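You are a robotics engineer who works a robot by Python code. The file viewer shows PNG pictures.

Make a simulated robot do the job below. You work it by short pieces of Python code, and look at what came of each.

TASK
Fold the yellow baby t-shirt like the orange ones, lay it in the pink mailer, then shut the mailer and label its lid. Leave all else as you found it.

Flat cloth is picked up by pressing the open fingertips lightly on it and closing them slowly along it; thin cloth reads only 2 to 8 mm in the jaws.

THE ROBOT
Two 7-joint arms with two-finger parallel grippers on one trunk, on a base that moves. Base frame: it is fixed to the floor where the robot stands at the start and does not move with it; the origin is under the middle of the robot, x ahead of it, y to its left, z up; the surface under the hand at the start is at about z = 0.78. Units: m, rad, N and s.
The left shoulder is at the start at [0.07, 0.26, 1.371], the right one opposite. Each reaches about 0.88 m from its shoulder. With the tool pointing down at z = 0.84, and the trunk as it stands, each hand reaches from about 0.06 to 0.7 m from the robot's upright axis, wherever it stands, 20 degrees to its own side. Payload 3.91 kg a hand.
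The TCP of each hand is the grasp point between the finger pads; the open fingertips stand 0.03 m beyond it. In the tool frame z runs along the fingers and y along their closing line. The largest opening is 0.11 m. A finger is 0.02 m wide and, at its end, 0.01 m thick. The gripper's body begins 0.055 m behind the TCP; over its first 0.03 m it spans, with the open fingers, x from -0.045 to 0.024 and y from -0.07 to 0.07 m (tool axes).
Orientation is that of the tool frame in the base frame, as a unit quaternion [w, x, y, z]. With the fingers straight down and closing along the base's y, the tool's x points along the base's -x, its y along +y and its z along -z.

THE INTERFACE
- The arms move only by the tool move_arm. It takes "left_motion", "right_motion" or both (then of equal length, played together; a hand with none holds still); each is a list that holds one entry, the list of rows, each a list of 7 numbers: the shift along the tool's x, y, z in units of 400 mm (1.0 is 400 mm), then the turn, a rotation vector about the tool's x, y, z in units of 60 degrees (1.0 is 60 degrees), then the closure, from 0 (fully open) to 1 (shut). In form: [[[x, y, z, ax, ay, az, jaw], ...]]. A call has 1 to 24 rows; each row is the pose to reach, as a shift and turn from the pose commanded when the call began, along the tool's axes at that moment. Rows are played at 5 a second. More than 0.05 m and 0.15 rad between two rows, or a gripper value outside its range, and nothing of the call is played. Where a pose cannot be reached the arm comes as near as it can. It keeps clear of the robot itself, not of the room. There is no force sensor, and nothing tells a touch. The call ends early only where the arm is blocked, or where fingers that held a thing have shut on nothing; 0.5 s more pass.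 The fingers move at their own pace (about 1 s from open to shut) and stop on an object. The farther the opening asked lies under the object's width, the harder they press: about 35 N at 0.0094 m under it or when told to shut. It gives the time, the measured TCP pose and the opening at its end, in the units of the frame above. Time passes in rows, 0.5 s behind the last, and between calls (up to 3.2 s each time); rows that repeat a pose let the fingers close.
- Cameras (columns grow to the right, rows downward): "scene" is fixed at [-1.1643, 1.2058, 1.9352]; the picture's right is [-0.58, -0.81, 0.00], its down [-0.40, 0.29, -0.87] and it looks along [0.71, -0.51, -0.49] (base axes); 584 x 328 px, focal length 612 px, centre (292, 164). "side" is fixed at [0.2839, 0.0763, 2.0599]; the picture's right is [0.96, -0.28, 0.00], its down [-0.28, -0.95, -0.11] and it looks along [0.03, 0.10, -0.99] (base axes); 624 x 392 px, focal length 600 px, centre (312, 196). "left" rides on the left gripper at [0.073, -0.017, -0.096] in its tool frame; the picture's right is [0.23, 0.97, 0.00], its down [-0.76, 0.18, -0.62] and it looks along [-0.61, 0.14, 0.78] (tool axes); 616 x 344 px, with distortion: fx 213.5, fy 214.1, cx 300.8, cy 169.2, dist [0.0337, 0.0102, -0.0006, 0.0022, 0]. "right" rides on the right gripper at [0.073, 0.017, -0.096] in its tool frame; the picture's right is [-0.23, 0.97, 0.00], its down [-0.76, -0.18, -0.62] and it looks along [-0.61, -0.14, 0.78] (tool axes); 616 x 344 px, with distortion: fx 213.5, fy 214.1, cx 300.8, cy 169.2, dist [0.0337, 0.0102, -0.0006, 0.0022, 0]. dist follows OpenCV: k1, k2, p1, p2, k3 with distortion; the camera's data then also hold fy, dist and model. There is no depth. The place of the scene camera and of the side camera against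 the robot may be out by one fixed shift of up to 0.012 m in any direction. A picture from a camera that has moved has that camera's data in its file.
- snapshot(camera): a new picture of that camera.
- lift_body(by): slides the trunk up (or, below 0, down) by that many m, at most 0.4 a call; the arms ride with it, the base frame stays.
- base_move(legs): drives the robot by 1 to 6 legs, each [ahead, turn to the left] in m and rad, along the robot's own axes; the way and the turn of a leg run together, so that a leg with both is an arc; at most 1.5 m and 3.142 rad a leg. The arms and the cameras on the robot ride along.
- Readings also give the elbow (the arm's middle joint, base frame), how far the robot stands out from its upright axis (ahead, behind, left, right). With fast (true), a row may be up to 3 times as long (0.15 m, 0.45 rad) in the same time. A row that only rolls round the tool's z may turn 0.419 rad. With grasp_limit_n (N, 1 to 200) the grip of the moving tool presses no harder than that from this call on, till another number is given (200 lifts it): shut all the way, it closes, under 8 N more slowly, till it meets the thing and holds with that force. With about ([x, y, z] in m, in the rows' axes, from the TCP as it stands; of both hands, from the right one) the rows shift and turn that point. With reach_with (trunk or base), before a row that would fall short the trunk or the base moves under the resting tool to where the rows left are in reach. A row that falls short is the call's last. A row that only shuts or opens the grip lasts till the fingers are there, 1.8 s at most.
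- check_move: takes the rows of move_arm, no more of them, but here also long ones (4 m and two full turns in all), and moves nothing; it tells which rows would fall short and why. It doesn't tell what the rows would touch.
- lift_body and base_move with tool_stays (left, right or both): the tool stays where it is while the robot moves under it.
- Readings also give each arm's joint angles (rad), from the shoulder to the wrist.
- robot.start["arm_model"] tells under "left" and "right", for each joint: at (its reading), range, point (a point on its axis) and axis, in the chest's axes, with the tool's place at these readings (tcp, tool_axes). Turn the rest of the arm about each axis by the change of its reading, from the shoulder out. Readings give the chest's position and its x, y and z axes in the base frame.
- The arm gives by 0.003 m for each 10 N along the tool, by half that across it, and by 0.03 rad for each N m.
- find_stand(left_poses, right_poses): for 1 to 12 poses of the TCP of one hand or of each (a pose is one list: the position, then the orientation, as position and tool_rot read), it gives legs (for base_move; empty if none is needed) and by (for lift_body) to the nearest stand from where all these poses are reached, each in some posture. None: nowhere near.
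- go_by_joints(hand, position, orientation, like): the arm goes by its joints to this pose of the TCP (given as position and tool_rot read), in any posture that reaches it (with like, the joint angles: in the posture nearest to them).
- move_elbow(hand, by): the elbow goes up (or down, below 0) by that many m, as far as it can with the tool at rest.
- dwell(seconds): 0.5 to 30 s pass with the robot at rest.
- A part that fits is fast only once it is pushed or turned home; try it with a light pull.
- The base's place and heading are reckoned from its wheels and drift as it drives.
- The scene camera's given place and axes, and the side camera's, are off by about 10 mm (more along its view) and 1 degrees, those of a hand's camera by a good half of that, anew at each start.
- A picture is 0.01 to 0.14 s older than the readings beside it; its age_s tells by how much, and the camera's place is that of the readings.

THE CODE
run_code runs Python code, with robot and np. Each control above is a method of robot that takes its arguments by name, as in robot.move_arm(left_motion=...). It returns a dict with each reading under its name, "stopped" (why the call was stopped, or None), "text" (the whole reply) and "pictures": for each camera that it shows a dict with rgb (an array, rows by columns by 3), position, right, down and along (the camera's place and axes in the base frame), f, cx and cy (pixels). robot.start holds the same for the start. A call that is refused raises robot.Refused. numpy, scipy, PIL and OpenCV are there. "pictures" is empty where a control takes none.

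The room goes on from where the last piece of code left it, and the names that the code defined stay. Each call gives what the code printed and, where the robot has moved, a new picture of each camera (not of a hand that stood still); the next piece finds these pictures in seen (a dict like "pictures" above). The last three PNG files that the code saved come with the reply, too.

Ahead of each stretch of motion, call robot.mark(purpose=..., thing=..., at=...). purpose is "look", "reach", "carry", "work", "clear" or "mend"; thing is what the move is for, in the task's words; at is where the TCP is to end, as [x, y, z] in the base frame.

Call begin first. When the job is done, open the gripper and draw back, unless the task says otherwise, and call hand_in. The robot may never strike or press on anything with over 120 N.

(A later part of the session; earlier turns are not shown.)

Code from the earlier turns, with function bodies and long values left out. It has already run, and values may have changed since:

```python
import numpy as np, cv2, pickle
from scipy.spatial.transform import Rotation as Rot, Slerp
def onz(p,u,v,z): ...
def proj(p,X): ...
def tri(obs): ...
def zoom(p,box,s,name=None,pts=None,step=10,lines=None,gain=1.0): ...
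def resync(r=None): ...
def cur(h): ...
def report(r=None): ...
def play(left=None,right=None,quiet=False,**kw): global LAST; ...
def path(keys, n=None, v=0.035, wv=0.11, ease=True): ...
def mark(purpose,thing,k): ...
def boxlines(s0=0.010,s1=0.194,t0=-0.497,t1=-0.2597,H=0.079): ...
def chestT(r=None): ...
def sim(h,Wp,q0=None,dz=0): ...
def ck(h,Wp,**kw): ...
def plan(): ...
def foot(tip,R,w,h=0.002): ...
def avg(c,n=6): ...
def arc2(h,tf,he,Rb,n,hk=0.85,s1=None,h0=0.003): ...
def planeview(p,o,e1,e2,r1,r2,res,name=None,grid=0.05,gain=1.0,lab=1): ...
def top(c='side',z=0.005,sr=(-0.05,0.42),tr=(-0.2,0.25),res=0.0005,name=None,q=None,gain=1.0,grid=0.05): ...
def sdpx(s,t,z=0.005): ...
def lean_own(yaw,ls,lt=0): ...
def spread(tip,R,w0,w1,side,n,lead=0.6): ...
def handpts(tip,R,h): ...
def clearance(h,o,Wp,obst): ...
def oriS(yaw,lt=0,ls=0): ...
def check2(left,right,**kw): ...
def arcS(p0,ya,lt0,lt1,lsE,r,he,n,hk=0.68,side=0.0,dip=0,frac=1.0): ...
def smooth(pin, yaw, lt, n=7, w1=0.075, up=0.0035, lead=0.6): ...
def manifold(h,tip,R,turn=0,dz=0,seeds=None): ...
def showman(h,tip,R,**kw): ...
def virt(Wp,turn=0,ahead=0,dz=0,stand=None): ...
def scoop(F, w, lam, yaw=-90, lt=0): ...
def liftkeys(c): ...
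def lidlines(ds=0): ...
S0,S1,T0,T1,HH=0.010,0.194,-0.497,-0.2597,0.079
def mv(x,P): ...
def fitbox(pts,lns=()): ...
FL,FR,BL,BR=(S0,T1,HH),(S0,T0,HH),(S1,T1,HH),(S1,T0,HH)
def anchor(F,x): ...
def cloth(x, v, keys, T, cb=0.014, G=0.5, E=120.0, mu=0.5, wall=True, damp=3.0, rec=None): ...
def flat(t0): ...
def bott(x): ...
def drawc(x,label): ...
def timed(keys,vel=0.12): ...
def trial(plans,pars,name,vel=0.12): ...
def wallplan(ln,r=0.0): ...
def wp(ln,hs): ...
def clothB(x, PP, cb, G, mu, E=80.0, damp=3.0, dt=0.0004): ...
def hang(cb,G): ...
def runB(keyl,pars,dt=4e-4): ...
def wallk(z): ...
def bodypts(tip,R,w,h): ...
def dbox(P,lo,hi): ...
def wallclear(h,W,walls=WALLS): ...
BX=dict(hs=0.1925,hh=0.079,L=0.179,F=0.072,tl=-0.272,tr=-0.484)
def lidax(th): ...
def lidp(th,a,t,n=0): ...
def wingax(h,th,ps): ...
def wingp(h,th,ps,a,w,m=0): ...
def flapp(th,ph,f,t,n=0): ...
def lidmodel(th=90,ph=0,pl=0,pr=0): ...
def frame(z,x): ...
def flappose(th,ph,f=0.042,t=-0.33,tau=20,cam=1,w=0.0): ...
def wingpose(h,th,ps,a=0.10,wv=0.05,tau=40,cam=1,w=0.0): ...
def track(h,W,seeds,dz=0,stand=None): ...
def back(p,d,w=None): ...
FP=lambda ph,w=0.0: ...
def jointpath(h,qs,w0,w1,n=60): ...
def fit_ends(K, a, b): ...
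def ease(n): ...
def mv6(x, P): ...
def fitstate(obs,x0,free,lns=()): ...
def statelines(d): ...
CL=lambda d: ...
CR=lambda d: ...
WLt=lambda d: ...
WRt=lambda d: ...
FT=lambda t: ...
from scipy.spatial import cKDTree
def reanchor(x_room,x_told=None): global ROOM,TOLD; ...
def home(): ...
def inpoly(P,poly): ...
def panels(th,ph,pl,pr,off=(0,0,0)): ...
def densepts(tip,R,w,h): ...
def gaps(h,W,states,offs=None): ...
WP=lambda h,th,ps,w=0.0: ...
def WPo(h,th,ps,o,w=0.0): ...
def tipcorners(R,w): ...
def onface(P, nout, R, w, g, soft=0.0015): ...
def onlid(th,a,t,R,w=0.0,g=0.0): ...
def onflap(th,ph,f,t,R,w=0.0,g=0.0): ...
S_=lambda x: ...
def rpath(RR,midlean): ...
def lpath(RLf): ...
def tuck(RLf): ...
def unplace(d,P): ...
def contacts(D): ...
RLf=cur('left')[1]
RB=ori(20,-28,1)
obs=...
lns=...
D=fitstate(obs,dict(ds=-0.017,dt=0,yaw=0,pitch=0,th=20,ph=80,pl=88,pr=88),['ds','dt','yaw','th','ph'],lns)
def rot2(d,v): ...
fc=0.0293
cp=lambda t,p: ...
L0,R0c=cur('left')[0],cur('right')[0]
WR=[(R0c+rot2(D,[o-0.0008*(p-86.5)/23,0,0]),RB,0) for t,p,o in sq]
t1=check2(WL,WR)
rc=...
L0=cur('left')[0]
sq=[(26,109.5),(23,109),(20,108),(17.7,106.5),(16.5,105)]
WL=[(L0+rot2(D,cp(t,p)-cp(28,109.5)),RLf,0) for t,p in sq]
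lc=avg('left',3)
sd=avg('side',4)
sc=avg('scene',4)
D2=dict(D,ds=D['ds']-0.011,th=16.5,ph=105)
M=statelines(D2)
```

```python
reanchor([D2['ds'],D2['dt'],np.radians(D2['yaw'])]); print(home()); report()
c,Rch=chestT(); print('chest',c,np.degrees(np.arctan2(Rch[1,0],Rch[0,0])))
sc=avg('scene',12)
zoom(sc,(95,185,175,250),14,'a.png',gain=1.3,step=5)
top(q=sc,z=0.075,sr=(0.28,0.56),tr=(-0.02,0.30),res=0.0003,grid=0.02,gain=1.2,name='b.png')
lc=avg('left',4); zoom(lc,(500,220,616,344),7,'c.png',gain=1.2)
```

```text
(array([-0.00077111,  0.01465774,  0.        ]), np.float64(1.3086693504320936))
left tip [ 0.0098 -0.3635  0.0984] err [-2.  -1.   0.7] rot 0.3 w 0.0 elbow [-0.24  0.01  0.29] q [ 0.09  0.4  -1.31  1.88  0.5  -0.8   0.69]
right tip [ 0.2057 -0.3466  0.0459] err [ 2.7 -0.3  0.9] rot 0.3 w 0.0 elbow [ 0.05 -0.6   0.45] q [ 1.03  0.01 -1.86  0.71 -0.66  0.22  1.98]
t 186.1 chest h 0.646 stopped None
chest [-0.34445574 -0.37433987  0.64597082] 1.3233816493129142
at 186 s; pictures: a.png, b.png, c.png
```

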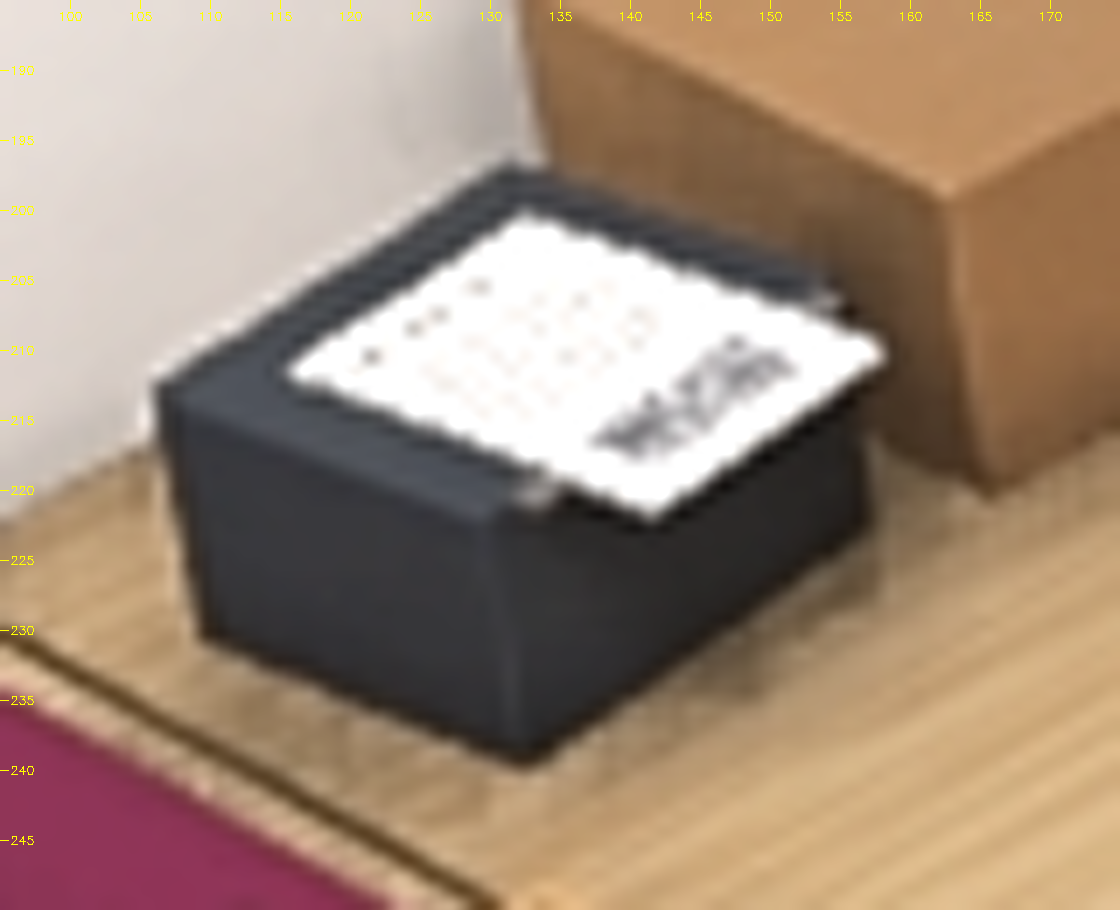

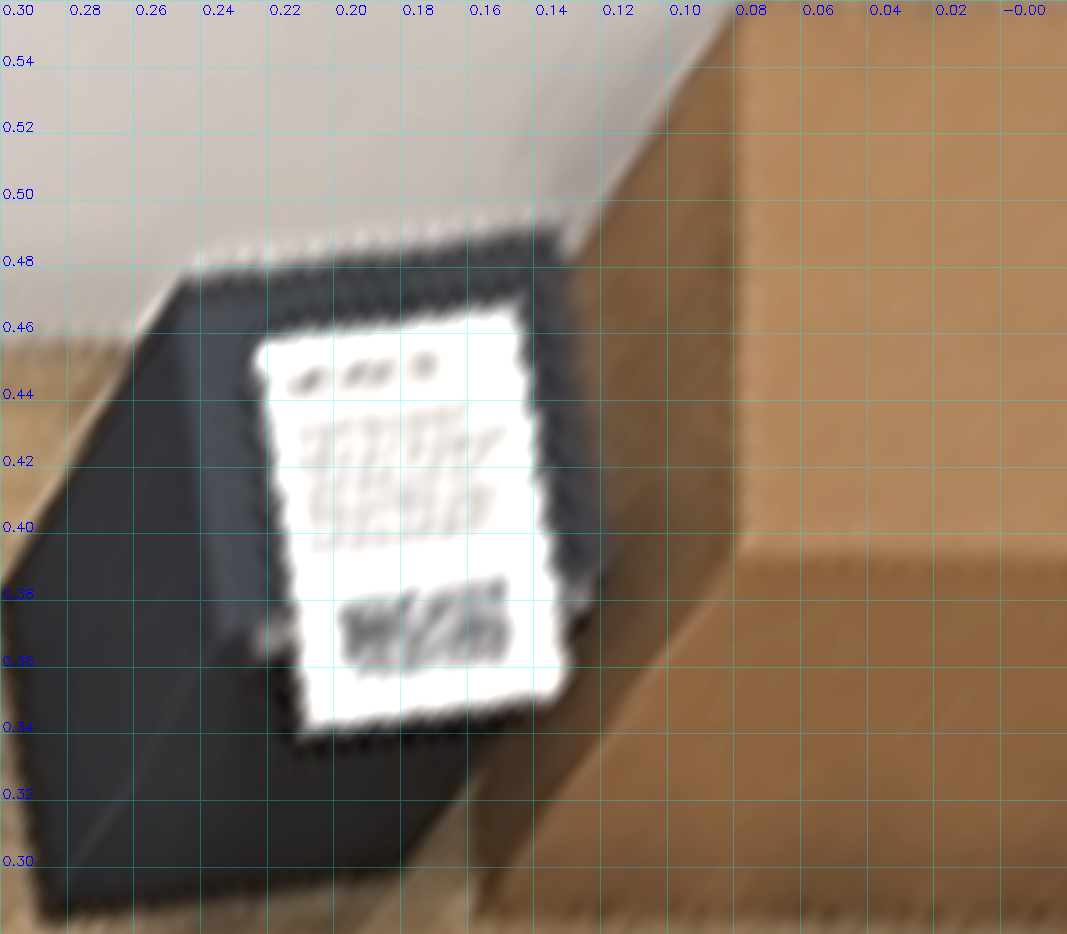

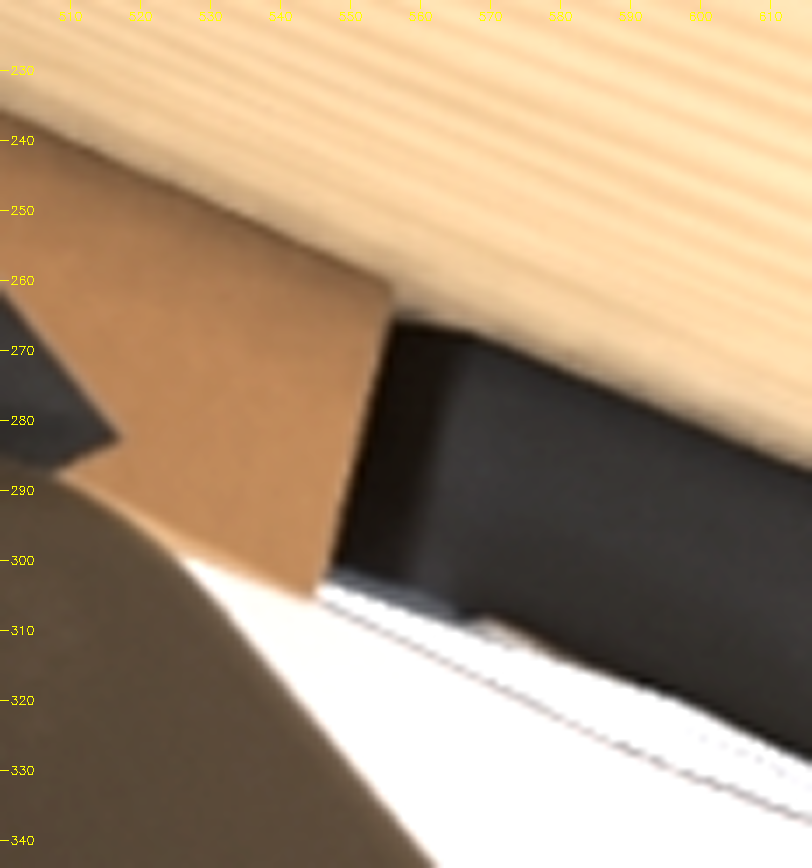

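```python
def vert(cam,ub,vb,ut,vt):
    b=onz(cam,ub,vb,0); hs=np.linspace(0,0.15,301); uv=proj(cam,np.c_[np.full(301,b[0]),np.full(301,b[1]),hs]); i=np.linalg.norm(uv-(ut,vt),axis=1).argmin(); return b.round(4),hs[i],np.linalg.norm(uv[i]-(ut,vt)).round(1)
print(vert(sc,132.3,239.8,130,222)); print(vert(sc,109.3,230.5,106,212.5)); print(onz(sc,157.3,222.3,0))
for z in(0.07,0.075,0.08): print(z,[onz(sc,u,v,z).round(4)[:2].tolist() for u,v in[(141.5,222.3),(158.3,210.3),(132.7,199.8),(115.3,211.7)]])
def hpose(p,az,pitch,w,cam=1):
    a,b=np.radians(az),np.radians(pitch); z=np.array([np.cos(a)*np.cos(b),np.sin(a)*np.cos(b),-np.sin(b)]); return (np.array(p,float),frame(z,cam*np.array([-np.sin(a),np.cos(a),0])),w)
c0=cur('left')
for dz in(0,-0.06,-0.12,-0.18):
    s=''
    for az in(7,22,37):
        pk=hpose((0.367,0.172,0.076),az,4,0.02); pre=back(pk,0.07); mid=hpose((0.15,-0.1,0.2),az-30,15,0.02)
        o=sim('left',path([c0,mid,pre,pk]),dz=dz); ok=o[-1][1]<1e-3
        pl=hpose((0.1,-0.335,0.097),az-97,12,0.0); o2=sim('left',path([pk,hpose((0.25,-0.05,0.17),az-45,8,0),pl]),q0=o[-1][0],dz=dz)
        s+=' | az %d pick %s j4 %.2f place %s m %.2f'%(az,ok,o[-1][0][3],o2[-1][1]<1e-3,o2[-1][3])
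    print(dz,s)
```

```text
(array([0.3791, 0.2285, 0.    ]), np.float64(0.0685), np.float64(0.8))
(array([0.4827, 0.2427, 0.    ]), np.float64(0.07100000000000001), np.float64(0.2))
[0.39429831 0.11276439 0.        ]
0.07 [[0.3454, 0.2061], [0.358, 0.1275], [0.478, 0.1383], [0.4633, 0.2197]]
0.075 [[0.3389, 0.2104], [0.3515, 0.1322], [0.4708, 0.1429], [0.4562, 0.224]]
0.08 [[0.3323, 0.2147], [0.3449, 0.1368], [0.4637, 0.1476], [0.4492, 0.2282]]
0  | az 7 pick False j4 0.33 place True m 0.78 | az 22 pick False j4 0.33 place True m 0.60 | az 37 pick False j4 0.08 place False m 0.00
-0.06  | az 7 pick False j4 0.33 place True m 0.54 | az 22 pick False j4 0.09 place False m 0.00 | az 37 pick False j4 0.33 place True m 0.32
-0.12  | az 7 pick True j4 0.59 place True m 0.84 | az 22 pick True j4 0.72 place True m 0.81 | az 37 pick True j4 0.58 place True m 0.68
-0.18  | az 7 pick True j4 1.06 place True m 0.71 | az 22 pick True j4 1.12 place True m 0.63 | az 37 pick True j4 1.03 place True m 0.51
at 186 s; pictures: none, as the robot has not moved
```

```python
cL=cur('left'); cR=cur('right'); RB=cR[1]; RLf=cL[1]
d1=cp(15.2,105)-cp(16.5,105); d2=cp(14.2,104)-cp(16.5,105)
pre=hpose((0.265,0.155,0.226),12,5,0.03); sl=Slerp([0,1],Rot.from_matrix([RLf,pre[1]])); S_=lambda x:sl(x).as_matrix()
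kl=[(cL[0]+d2+[-0.009,0,0],RLf,0),((-0.02,-0.345,0.105),S_(0.03),0),((-0.005,-0.27,0.15),S_(0.22),0),((0.07,-0.14,0.2),S_(0.55),0.01),((0.18,0.04,0.225),S_(0.87),0.025),pre]
WL=[(cL[0]+d2,RLf,0),kl[0]]+path(kl,v=0.04)
lp=lambda th,g=-0.0015:onlid(th,0.148,-0.378,RB,g=g)
kr=[(cR[0]+[0.007,0,0.002],RB,0),((0.212,-0.35,0.085),RB,0),((0.185,-0.357,0.112),RB,0),((0.11,-0.37,0.134),RB,0),lp(14.2,0.007)]
WR=[cR,kr[0]]+path(kr,n=6,ease=False)+[lp(t) for t in(13,10,6.5,3.2,0.8,-0.5,-1.0)]
print(len(WL),len(WR),check2(WL,WR))
print([min(gaps('right',[a],(15,100,88,88)).values()) for a in WR[1:8]],[min(gaps('left',[a],(15,100,88,88)).values()) for a in WL[1:10]])
WRx=WR+[WR[-1]]*(len(WL)-len(WR)); print(min(cKDTree(densepts(*a,'left')).query(densepts(*b,'right'))[0].min() for a,b in zip(WL,WRx)).round(3))
o=sim('left',WL); print(o[-1][0].round(2),np.array([a[2][3] for a in o[::4]]).round(2),np.array([a[2][4] for a in o[::4]]).round(2))
```

```text
26 15 every row is in reach
[3, 8, 20, 26, 26, 18, 5] [4, 20, 27, 26, 25, 27, 31, 38, 47]
0.095
[ 0.35  0.89 -1.14  1.33  0.84 -0.26 -0.46] [[-0.25  0.01  0.29]
 [-0.28  0.02  0.29]
 [-0.3   0.02  0.29]
 [-0.29  0.03  0.3 ]
 [-0.25  0.11  0.34]
 [-0.22  0.17  0.39]
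 [-0.19  0.17  0.41]] [[-0.18 -0.21  0.24]
 [-0.22 -0.21  0.26]
 [-0.23 -0.21  0.3 ]
 [-0.21 -0.19  0.31]
 [-0.16 -0.09  0.28]
 [-0.09  0.03  0.26]
 [-0.04  0.1   0.25]]
at 186 s; pictures: scene, side
```

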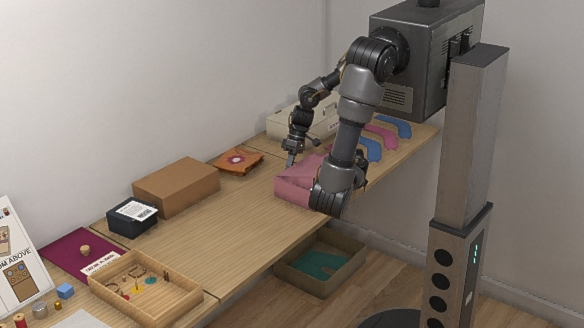

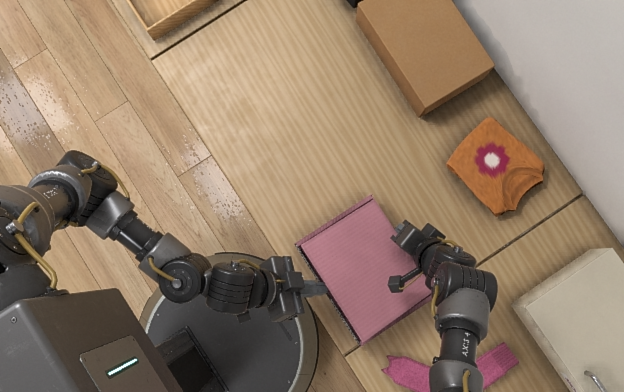

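```python
WL1=[(cL[0]+d2,RLf,0),kl[0]]+path(kl[:2],n=6); WR1=WR[:8]
mark('reach','lid of the pink mailer',WR1[-1])
r=play(left=WL1,right=WR1)
lc=avg('left',2); sc=avg('scene',4); M=lidmodel(14.2,98,88,88)+boxlines()
zoom(lc,(100,0,560,260),2.7,'a.png',gain=1.2,lines=M); zoom(sc,(250,120,365,220),9,'b.png',lines=M,gain=1.3)
```

```text
left tip [-0.0195 -0.3461  0.1049] err [ 0.5 -1.1 -0.1] rot 0.4 w 0.0 elbow [-0.27  0.01  0.29] q [ 0.02  0.42 -1.36  1.95  0.68 -0.8   0.5 ]
right tip [ 0.0576 -0.3705  0.1291] err [ 0.2 -0.6 -0.1] rot 0.2 w 0.0 elbow [ 0.05 -0.73  0.46] q [ 1.06  0.37 -1.78  1.73 -0.74 -0.34  2.33]
t 188.3 chest h 0.646 stopped None
at 188 s; pictures: scene, right, left, side, a.png, b.png
```

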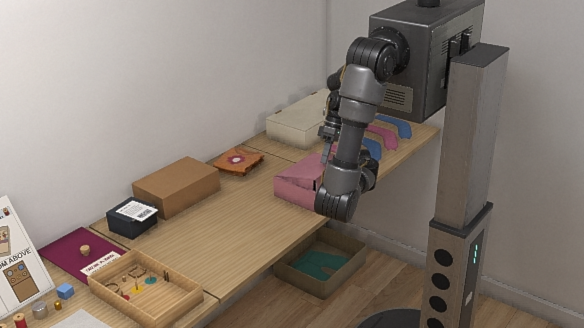

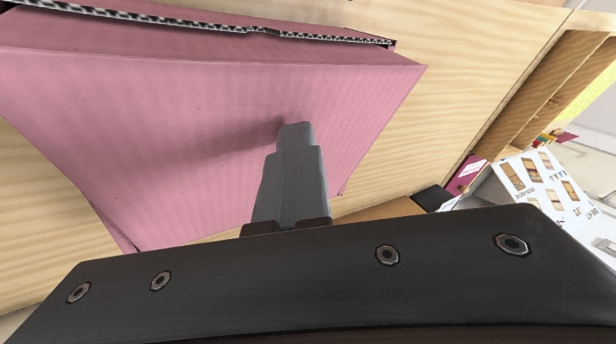

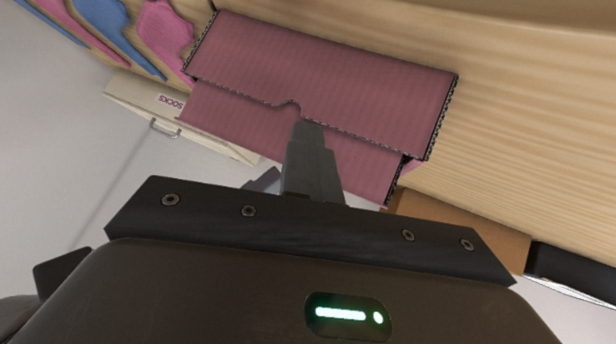

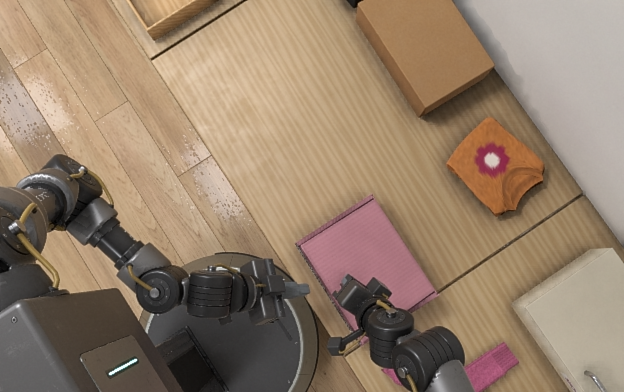

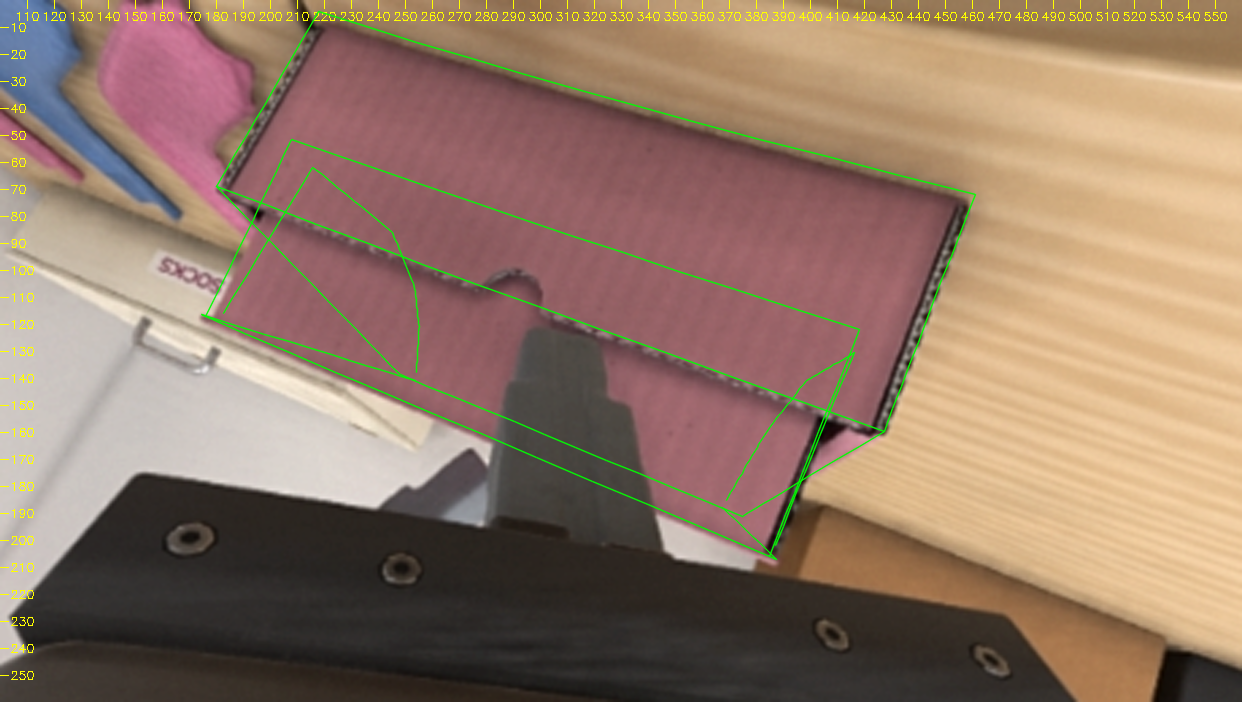

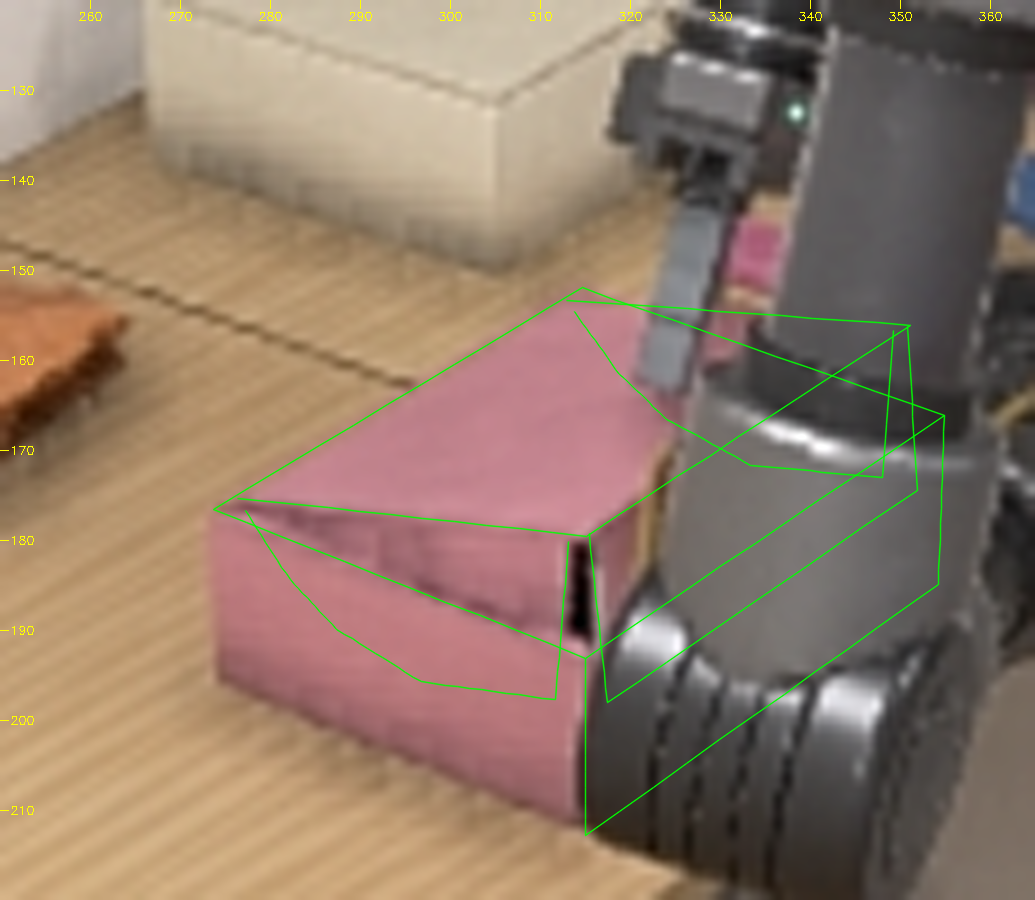

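```python
WL2=path([cur('left')]+kl[2:],v=0.04); WR2=[lp(t) for t in(14,11.5,8.3,5.2,2.6,0.7,-0.5,-1.0)]
t1=check2(WL2,WR2); print(len(WL2),t1,[min(gaps('left',[a],(15,100,88,88)).values()) for a in WL2[:8]])
if t1.startswith('every'):
    mark('work','lid of the pink mailer',WR2[-1])
    r=play(left=WL2[:9],right=WR2)
    mark('reach','label',WL2[-1])
    r=play(left=WL2[9:])
    lc=avg('left',3); rc=avg('right',3); sc=avg('scene',4); M=boxlines()
    zoom(rc,(0,0,616,260),2,'a.png',gain=1.1); zoom(sc,(250,120,365,220),9,'b.png',gain=1.3); zoom(lc,(0,0,616,260),2,'c.png',gain=1.0)
```

```text
23 every row is in reach [26, 25, 25, 27, 32, 38, 46, 62]
left tip [ 0.0332 -0.1965  0.1835] err [-0.   0.1  0.5] rot 0.3 w 0.006 elbow [-0.32  0.01  0.29] q [-0.16  0.4  -1.06  2.22  1.2  -0.81 -0.81]
right tip [ 0.0475 -0.3706  0.0826] err [ 0.2 -0.4  0.4] rot 0.3 w 0.0 elbow [ 0.03 -0.73  0.43] q [ 0.97  0.35 -1.81  1.62 -0.65 -0.34  2.22]
t 190.5 chest h 0.646 stopped None
left tip [0.2645 0.1546 0.227 ] err [-0.5 -0.4  1. ] rot 0.3 w 0.03 elbow [-0.2   0.16  0.39] q [ 0.24  0.85 -0.91  1.36  0.74 -0.21 -0.56]
right tip [ 0.0474 -0.3706  0.0827] err [-0.  -0.5  0.5] rot 0.2 w 0.0 elbow [ 0.03 -0.73  0.43] q [ 0.97  0.35 -1.81  1.62 -0.65 -0.34  2.22]
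t 193.9 chest h 0.646 stopped None
at 194 s; pictures: scene, right, left, side, a.png, b.png, c.png
```

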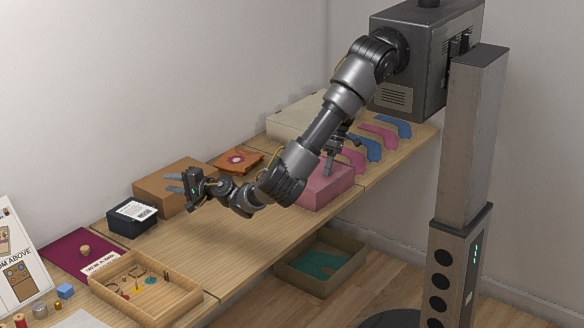

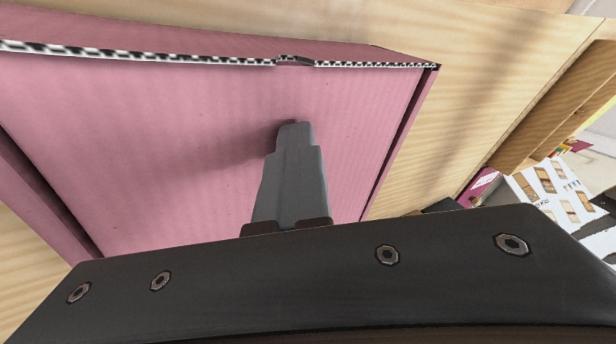

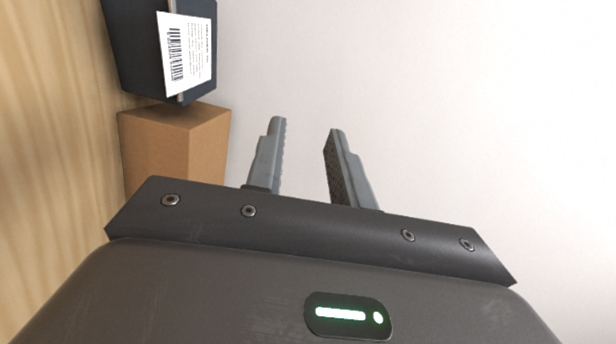

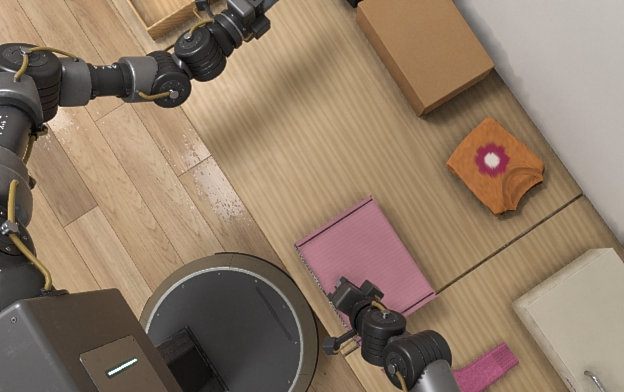

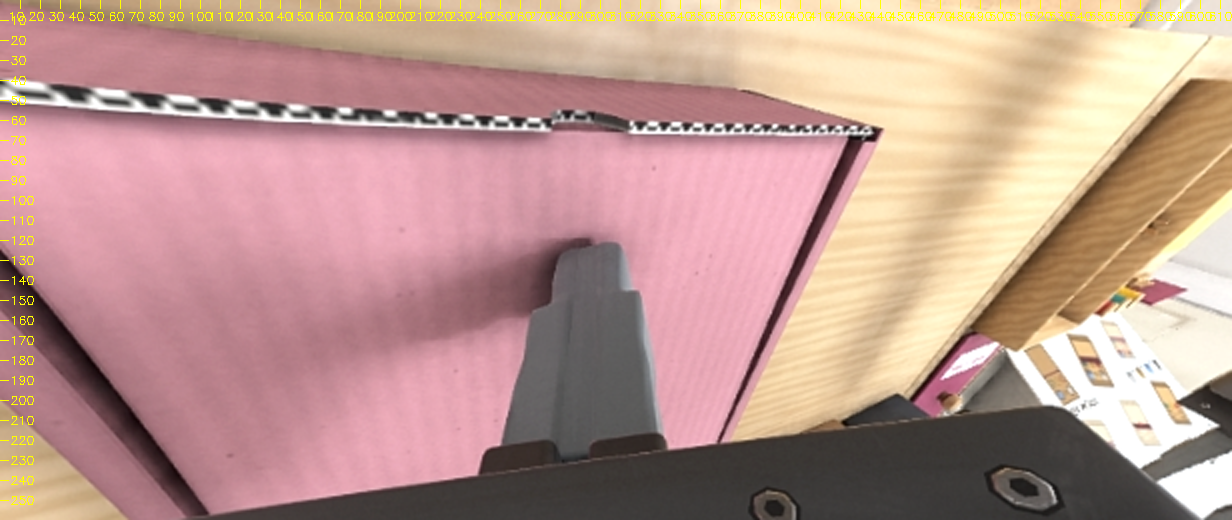

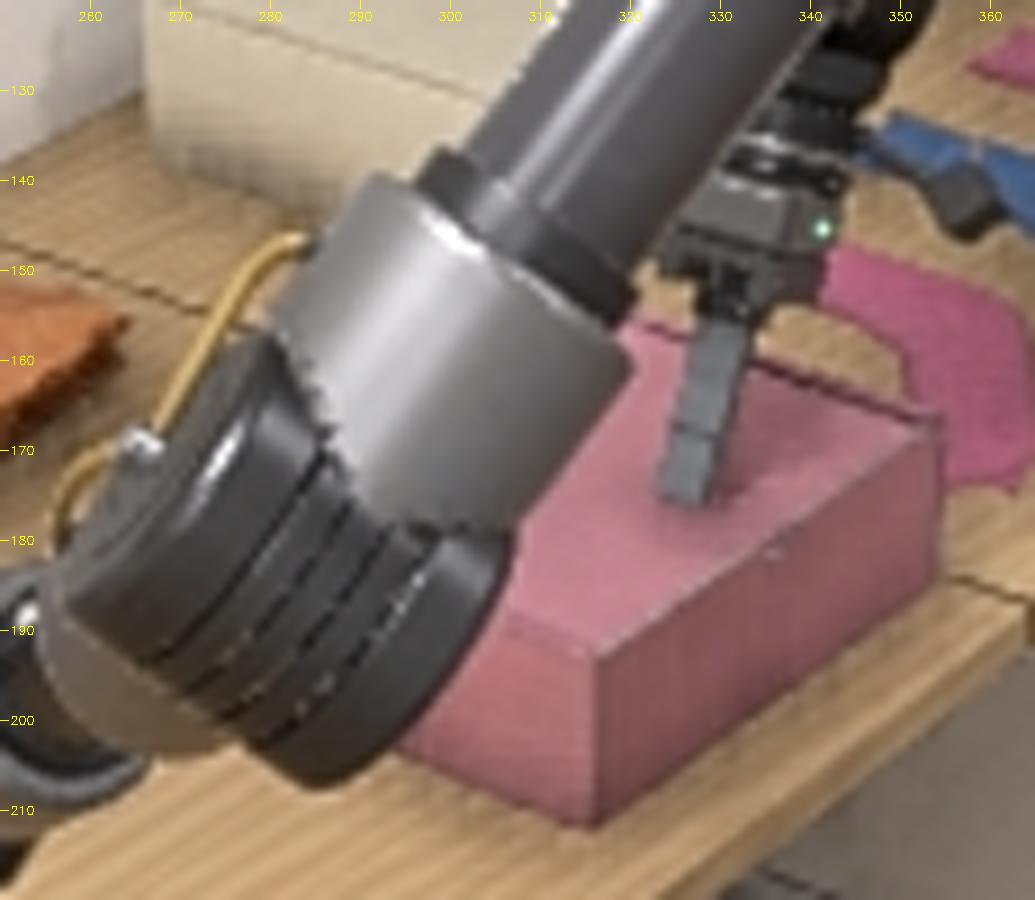

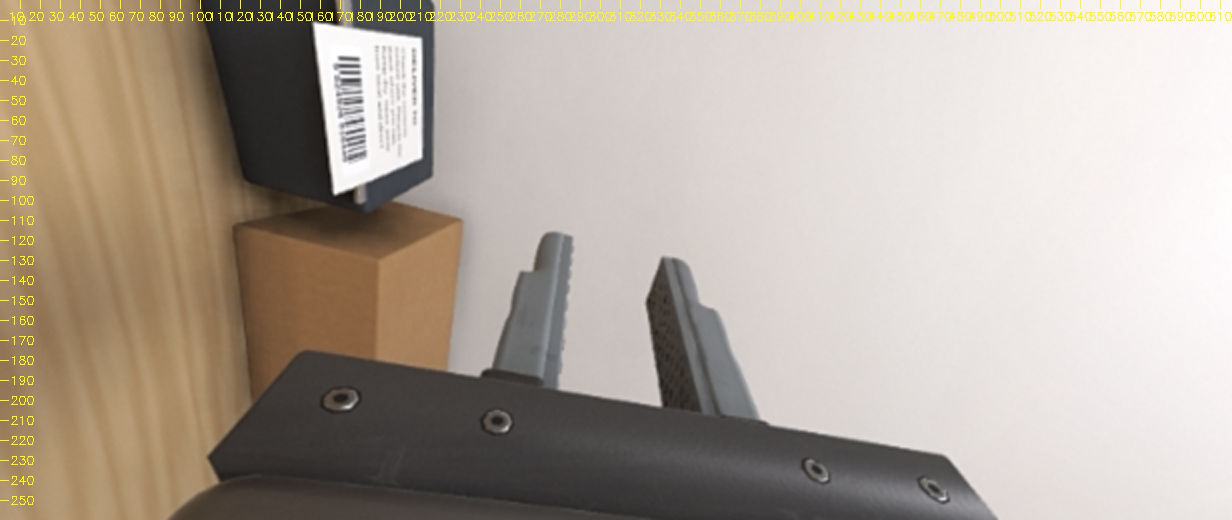

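```python
lcA=avg('left',5); zoom(lcA,(140,0,230,110),9,'c.png',gain=0.95,step=5)
rdy=(np.array([0.085,-0.47,0.14]),RB,0.0); WR=path([cur('right'),((0.05,-0.385,0.11),RB,0),rdy],n=5)
print(ck('right',WR),ck('right',[rdy,((0.10,-0.42,0.085),RB,0),((0.10,-0.32,0.085),RB,0)],dz=-0.14))
mark('clear','lid of the pink mailer',WR[-1]); r=play(right=WR)
rc=avg('right',3); sd=avg('side',4); zoom(rc,(0,0,616,260),2,'a.png',gain=1.1); zoom(sd,(280,180,460,360),5,'b.png',gain=1.2,lines=boxlines())
```

```text
OK OK
left tip [0.2646 0.1543 0.2267] err [-0.4 -0.7  0.7] rot 0.3 w 0.03 elbow [-0.2   0.16  0.39] q [ 0.24  0.85 -0.91  1.36  0.74 -0.21 -0.56]
right tip [ 0.0853 -0.4707  0.1402] err [ 0.3 -0.7  0.2] rot 0.3 w 0.0 elbow [ 0.03 -0.82  0.49] q [ 1.11  0.6  -1.79  1.77 -0.72 -0.2   2.2 ]
t 195.4 chest h 0.647 stopped None
at 195 s; pictures: scene, right, side, c.png, a.png, b.png
```

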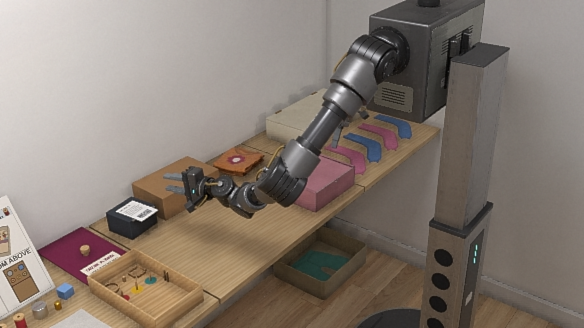

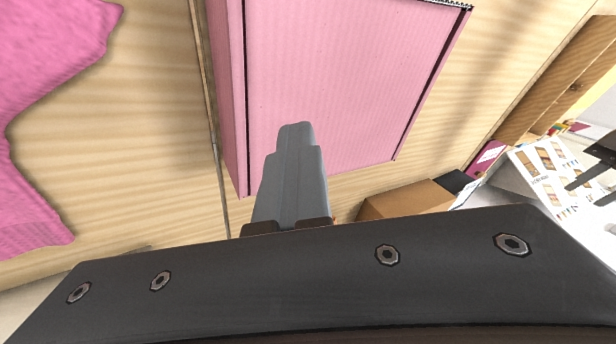

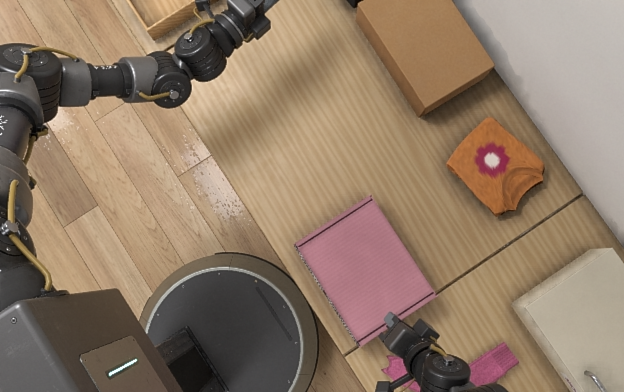

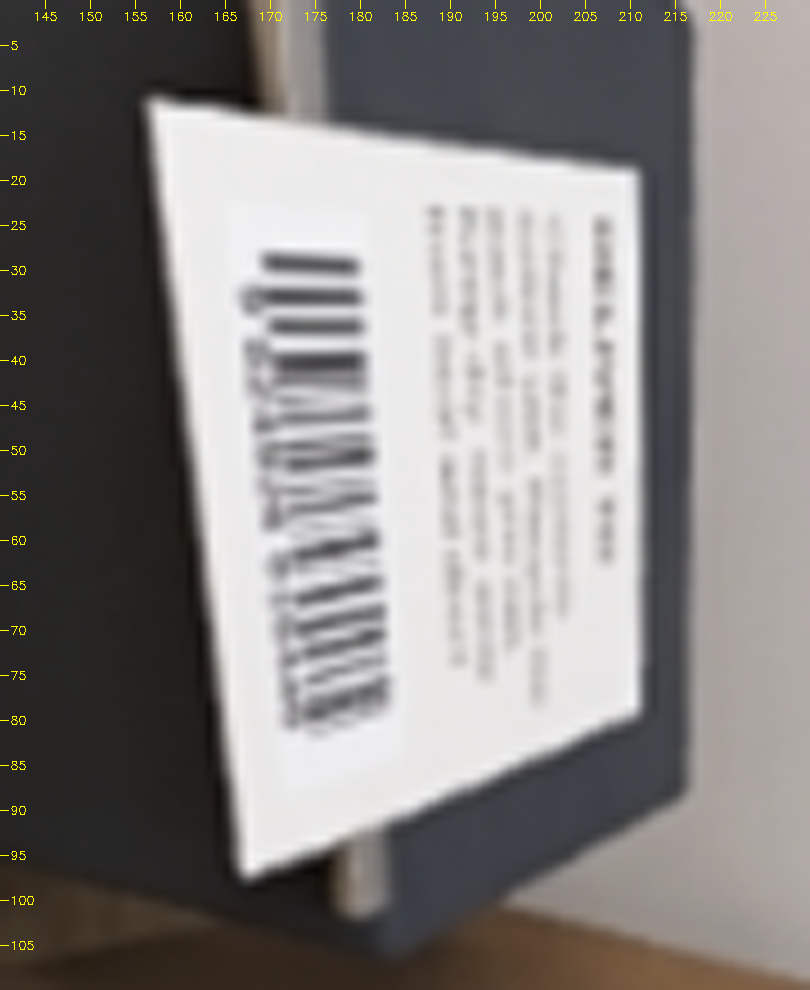

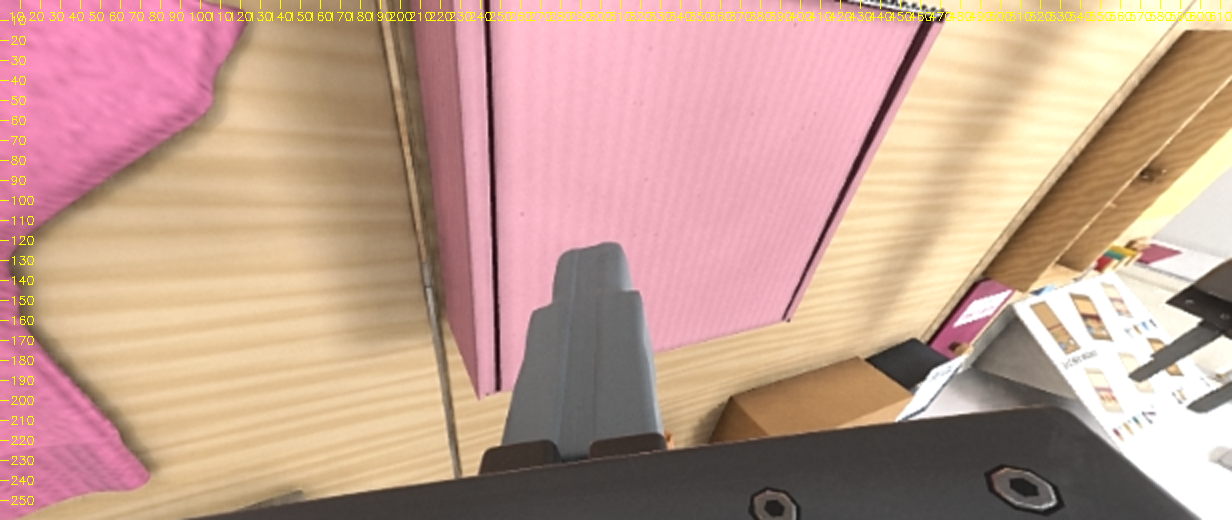

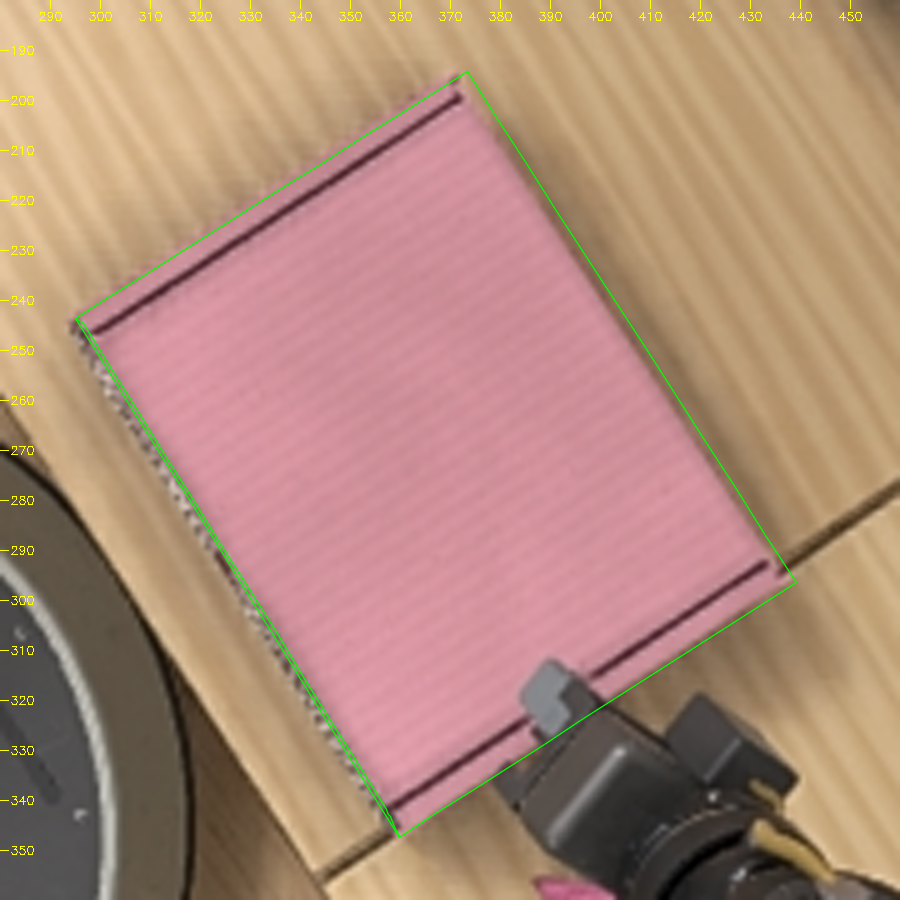

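```python
cl=cur('left'); mark('reach','label',(cl[0]-[0,0,0.14],cl[1],cl[2]))
r=robot.lift_body(by=-0.14,tool_stays='right'); LAST=r; resync(); report()
lcB=avg('left',5); sc=avg('scene',6); zoom(lcB,(230,0,380,170),6,'a.png',gain=1.0,step=10)
zoom(sc,(95,170,260,270),7,'b.png',gain=1.2)
```

```text
left tip [0.2652 0.1547 0.0867] err [0. 0. 0.] rot 0.0 w 0.03 elbow [-0.2   0.16  0.25] q [ 0.26  0.86 -0.94  1.36  0.75 -0.22 -0.55]
right tip [ 0.0858 -0.4702  0.1404] err [0. 0. 0.] rot 0.0 w 0.0 elbow [ 0.05 -0.84  0.44] q [ 1.38  0.67 -1.7   2.07 -0.95 -0.13  2.53]
t 198.0 chest h 0.505 stopped None
at 198 s; pictures: scene, left, side, a.png, b.png
```

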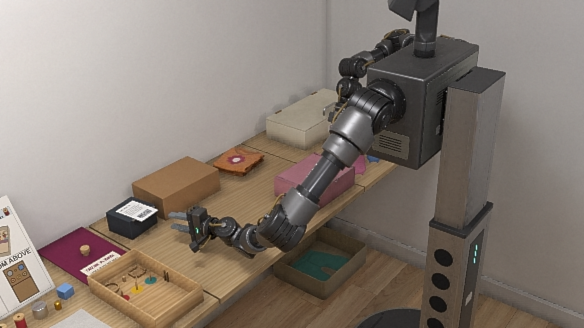

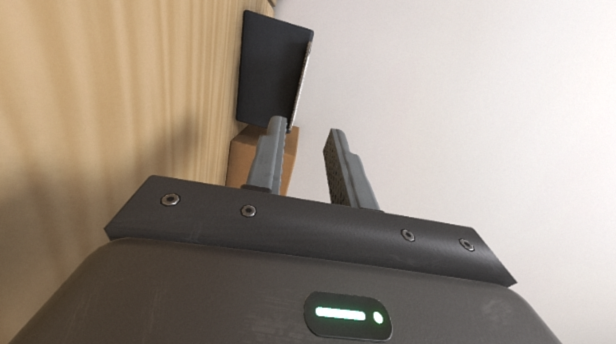

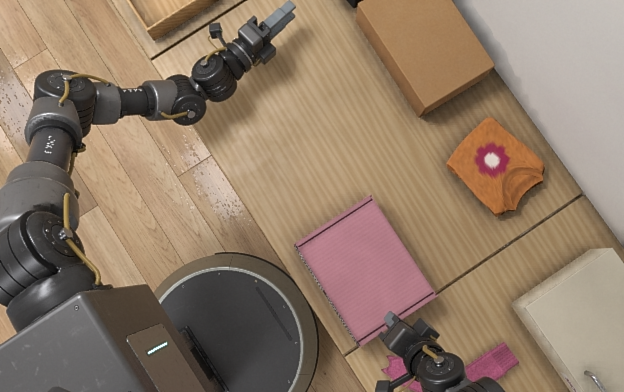

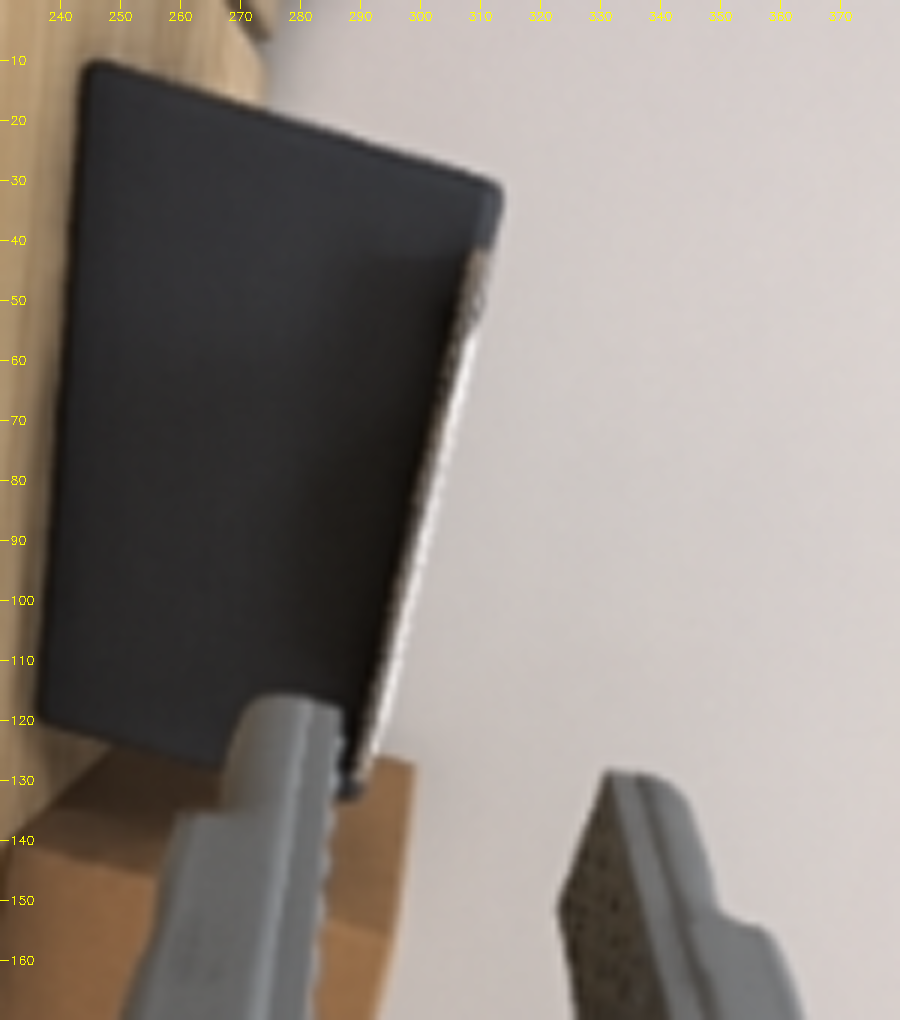

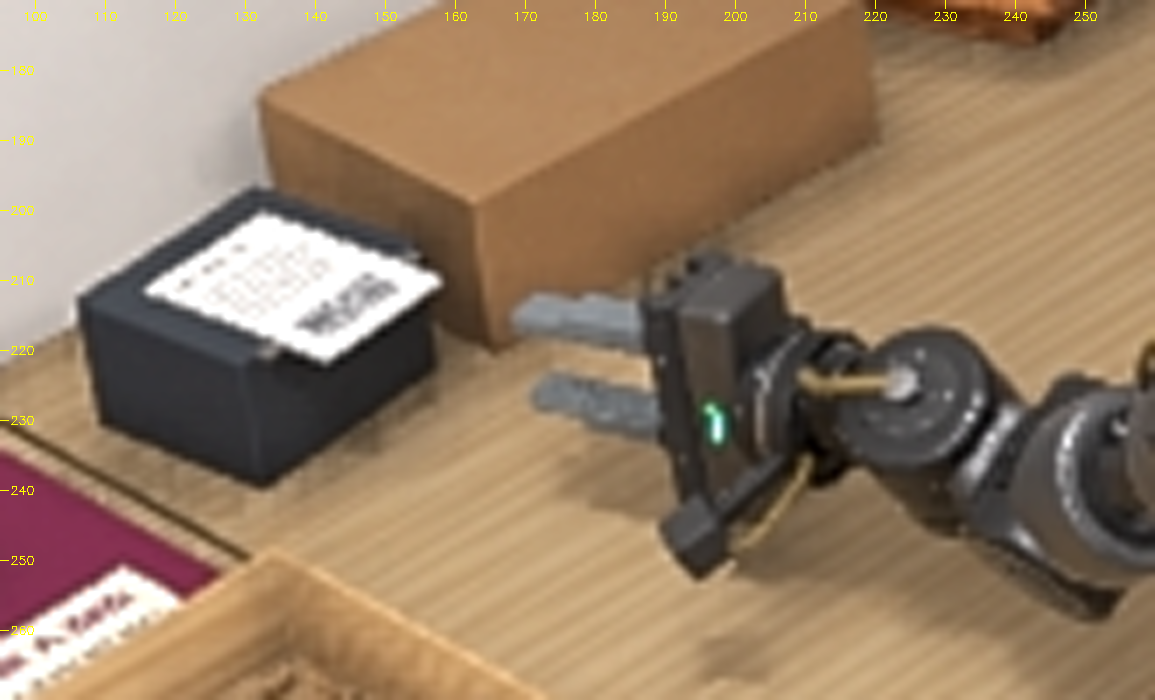

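```python
print(lcA['position'],lcB['position'])
cA={'FL':(156,10.5),'FR':(166.7,97.8),'BR':(211.2,79.2),'BL':(211.2,18.8)}; cS={'FL':(141.5,222.3),'FR':(158.3,210.3),'BR':(132.7,199.8),'BL':(115.3,211.7)}
for kk in cA: print(kk,tri([(lcA,)+cA[kk],(sc,)+cS[kk]]))
print('FL A+B',tri([(lcA,)+cA['FL'],(lcB,306.5,56)])); print('FR A+B',tri([(lcA,)+cA['FR'],(lcB,290.7,127.5)]))
for z in(0.071,0.073,0.075):
    Q={kk:onz(lcA,*cA[kk],z) for kk in cA}; print(z,{kk:v.round(4)[:2].tolist() for kk,v in Q.items()},'w %.4f %.4f l %.4f %.4f'%(np.linalg.norm(Q['FL']-Q['FR']),np.linalg.norm(Q['BL']-Q['BR']),np.linalg.norm(Q['FL']-Q['BL']),np.linalg.norm(Q['FR']-Q['BR'])))
    print(proj(lcB,[Q[kk] for kk in Q]).round(1).tolist())
print('roller front',onz(lcA,169.5,12,0.069),onz(lcA,177,93.5,0.069),'body bottom',onz(lcB,244,10.5,0),onz(lcB,236,119.5,0),onz(lcA,121,88.5,0))
top(q=lcA,z=0.073,sr=(0.32,0.5),tr=(0.09,0.25),res=0.0002,grid=0.01,gain=1.0,name='a.png')
```

```text
[0.11957606 0.19597296 0.219048  ] [0.12045142 0.19615037 0.07875088]
FL (array([0.34793623, 0.20516403, 0.07401086]), [array([-7. , -3.7]), array([-0.4, -1.5])])
FR (array([0.35107715, 0.13223499, 0.07936049]), [array([-3.9, -1.8]), array([-0.1, -1.1])])
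BR (array([0.46699631, 0.14481971, 0.07944769]), [array([-1.1, -0.9]), array([ 0.1, -0.5])])
BL (array([0.46188437, 0.21994757, 0.07553734]), [array([-3.1, -2.5]), array([-0.1, -1.3])])
FL A+B (array([0.35655388, 0.20461265, 0.07431128]), [array([-0. , -0.2]), array([-0. ,  0.2])])
FR A+B (array([0.36564721, 0.12895297, 0.07483617]), [array([ 0.1, -1.4]), array([-0.3,  1.3])])
0.071 {'FL': [0.362, 0.2047], 'FR': [0.3718, 0.1256], 'BR': [0.4924, 0.1402], 'BL': [0.483, 0.2197]} w 0.0796 0.0800 l 0.1220 0.1214
[[303.3, 55.4], [287.1, 129.3], [295.4, 102.2], [307.7, 47.9]]
0.073 {'FL': [0.3587, 0.2046], 'FR': [0.3684, 0.1266], 'BR': [0.4873, 0.141], 'BL': [0.4781, 0.2193]} w 0.0786 0.0789 l 0.1203 0.1198
[[305.2, 55.9], [288.6, 129.7], [296.6, 102.5], [309.0, 48.3]]
0.075 {'FL': [0.3554, 0.2044], 'FR': [0.365, 0.1275], 'BR': [0.4823, 0.1417], 'BL': [0.4732, 0.219]} w 0.0775 0.0779 l 0.1187 0.1181
[[307.1, 56.5], [290.2, 130.1], [297.7, 102.8], [310.3, 48.7]]
roller front [0.38664287 0.20796086 0.069     ] [0.39647336 0.12731203 0.069     ] body bottom [0.39434804 0.2296303  0.        ] [0.40792307 0.11116077 0.        ] [0.4012869  0.11393741 0.        ]
at 198 s; pictures: a.png
```

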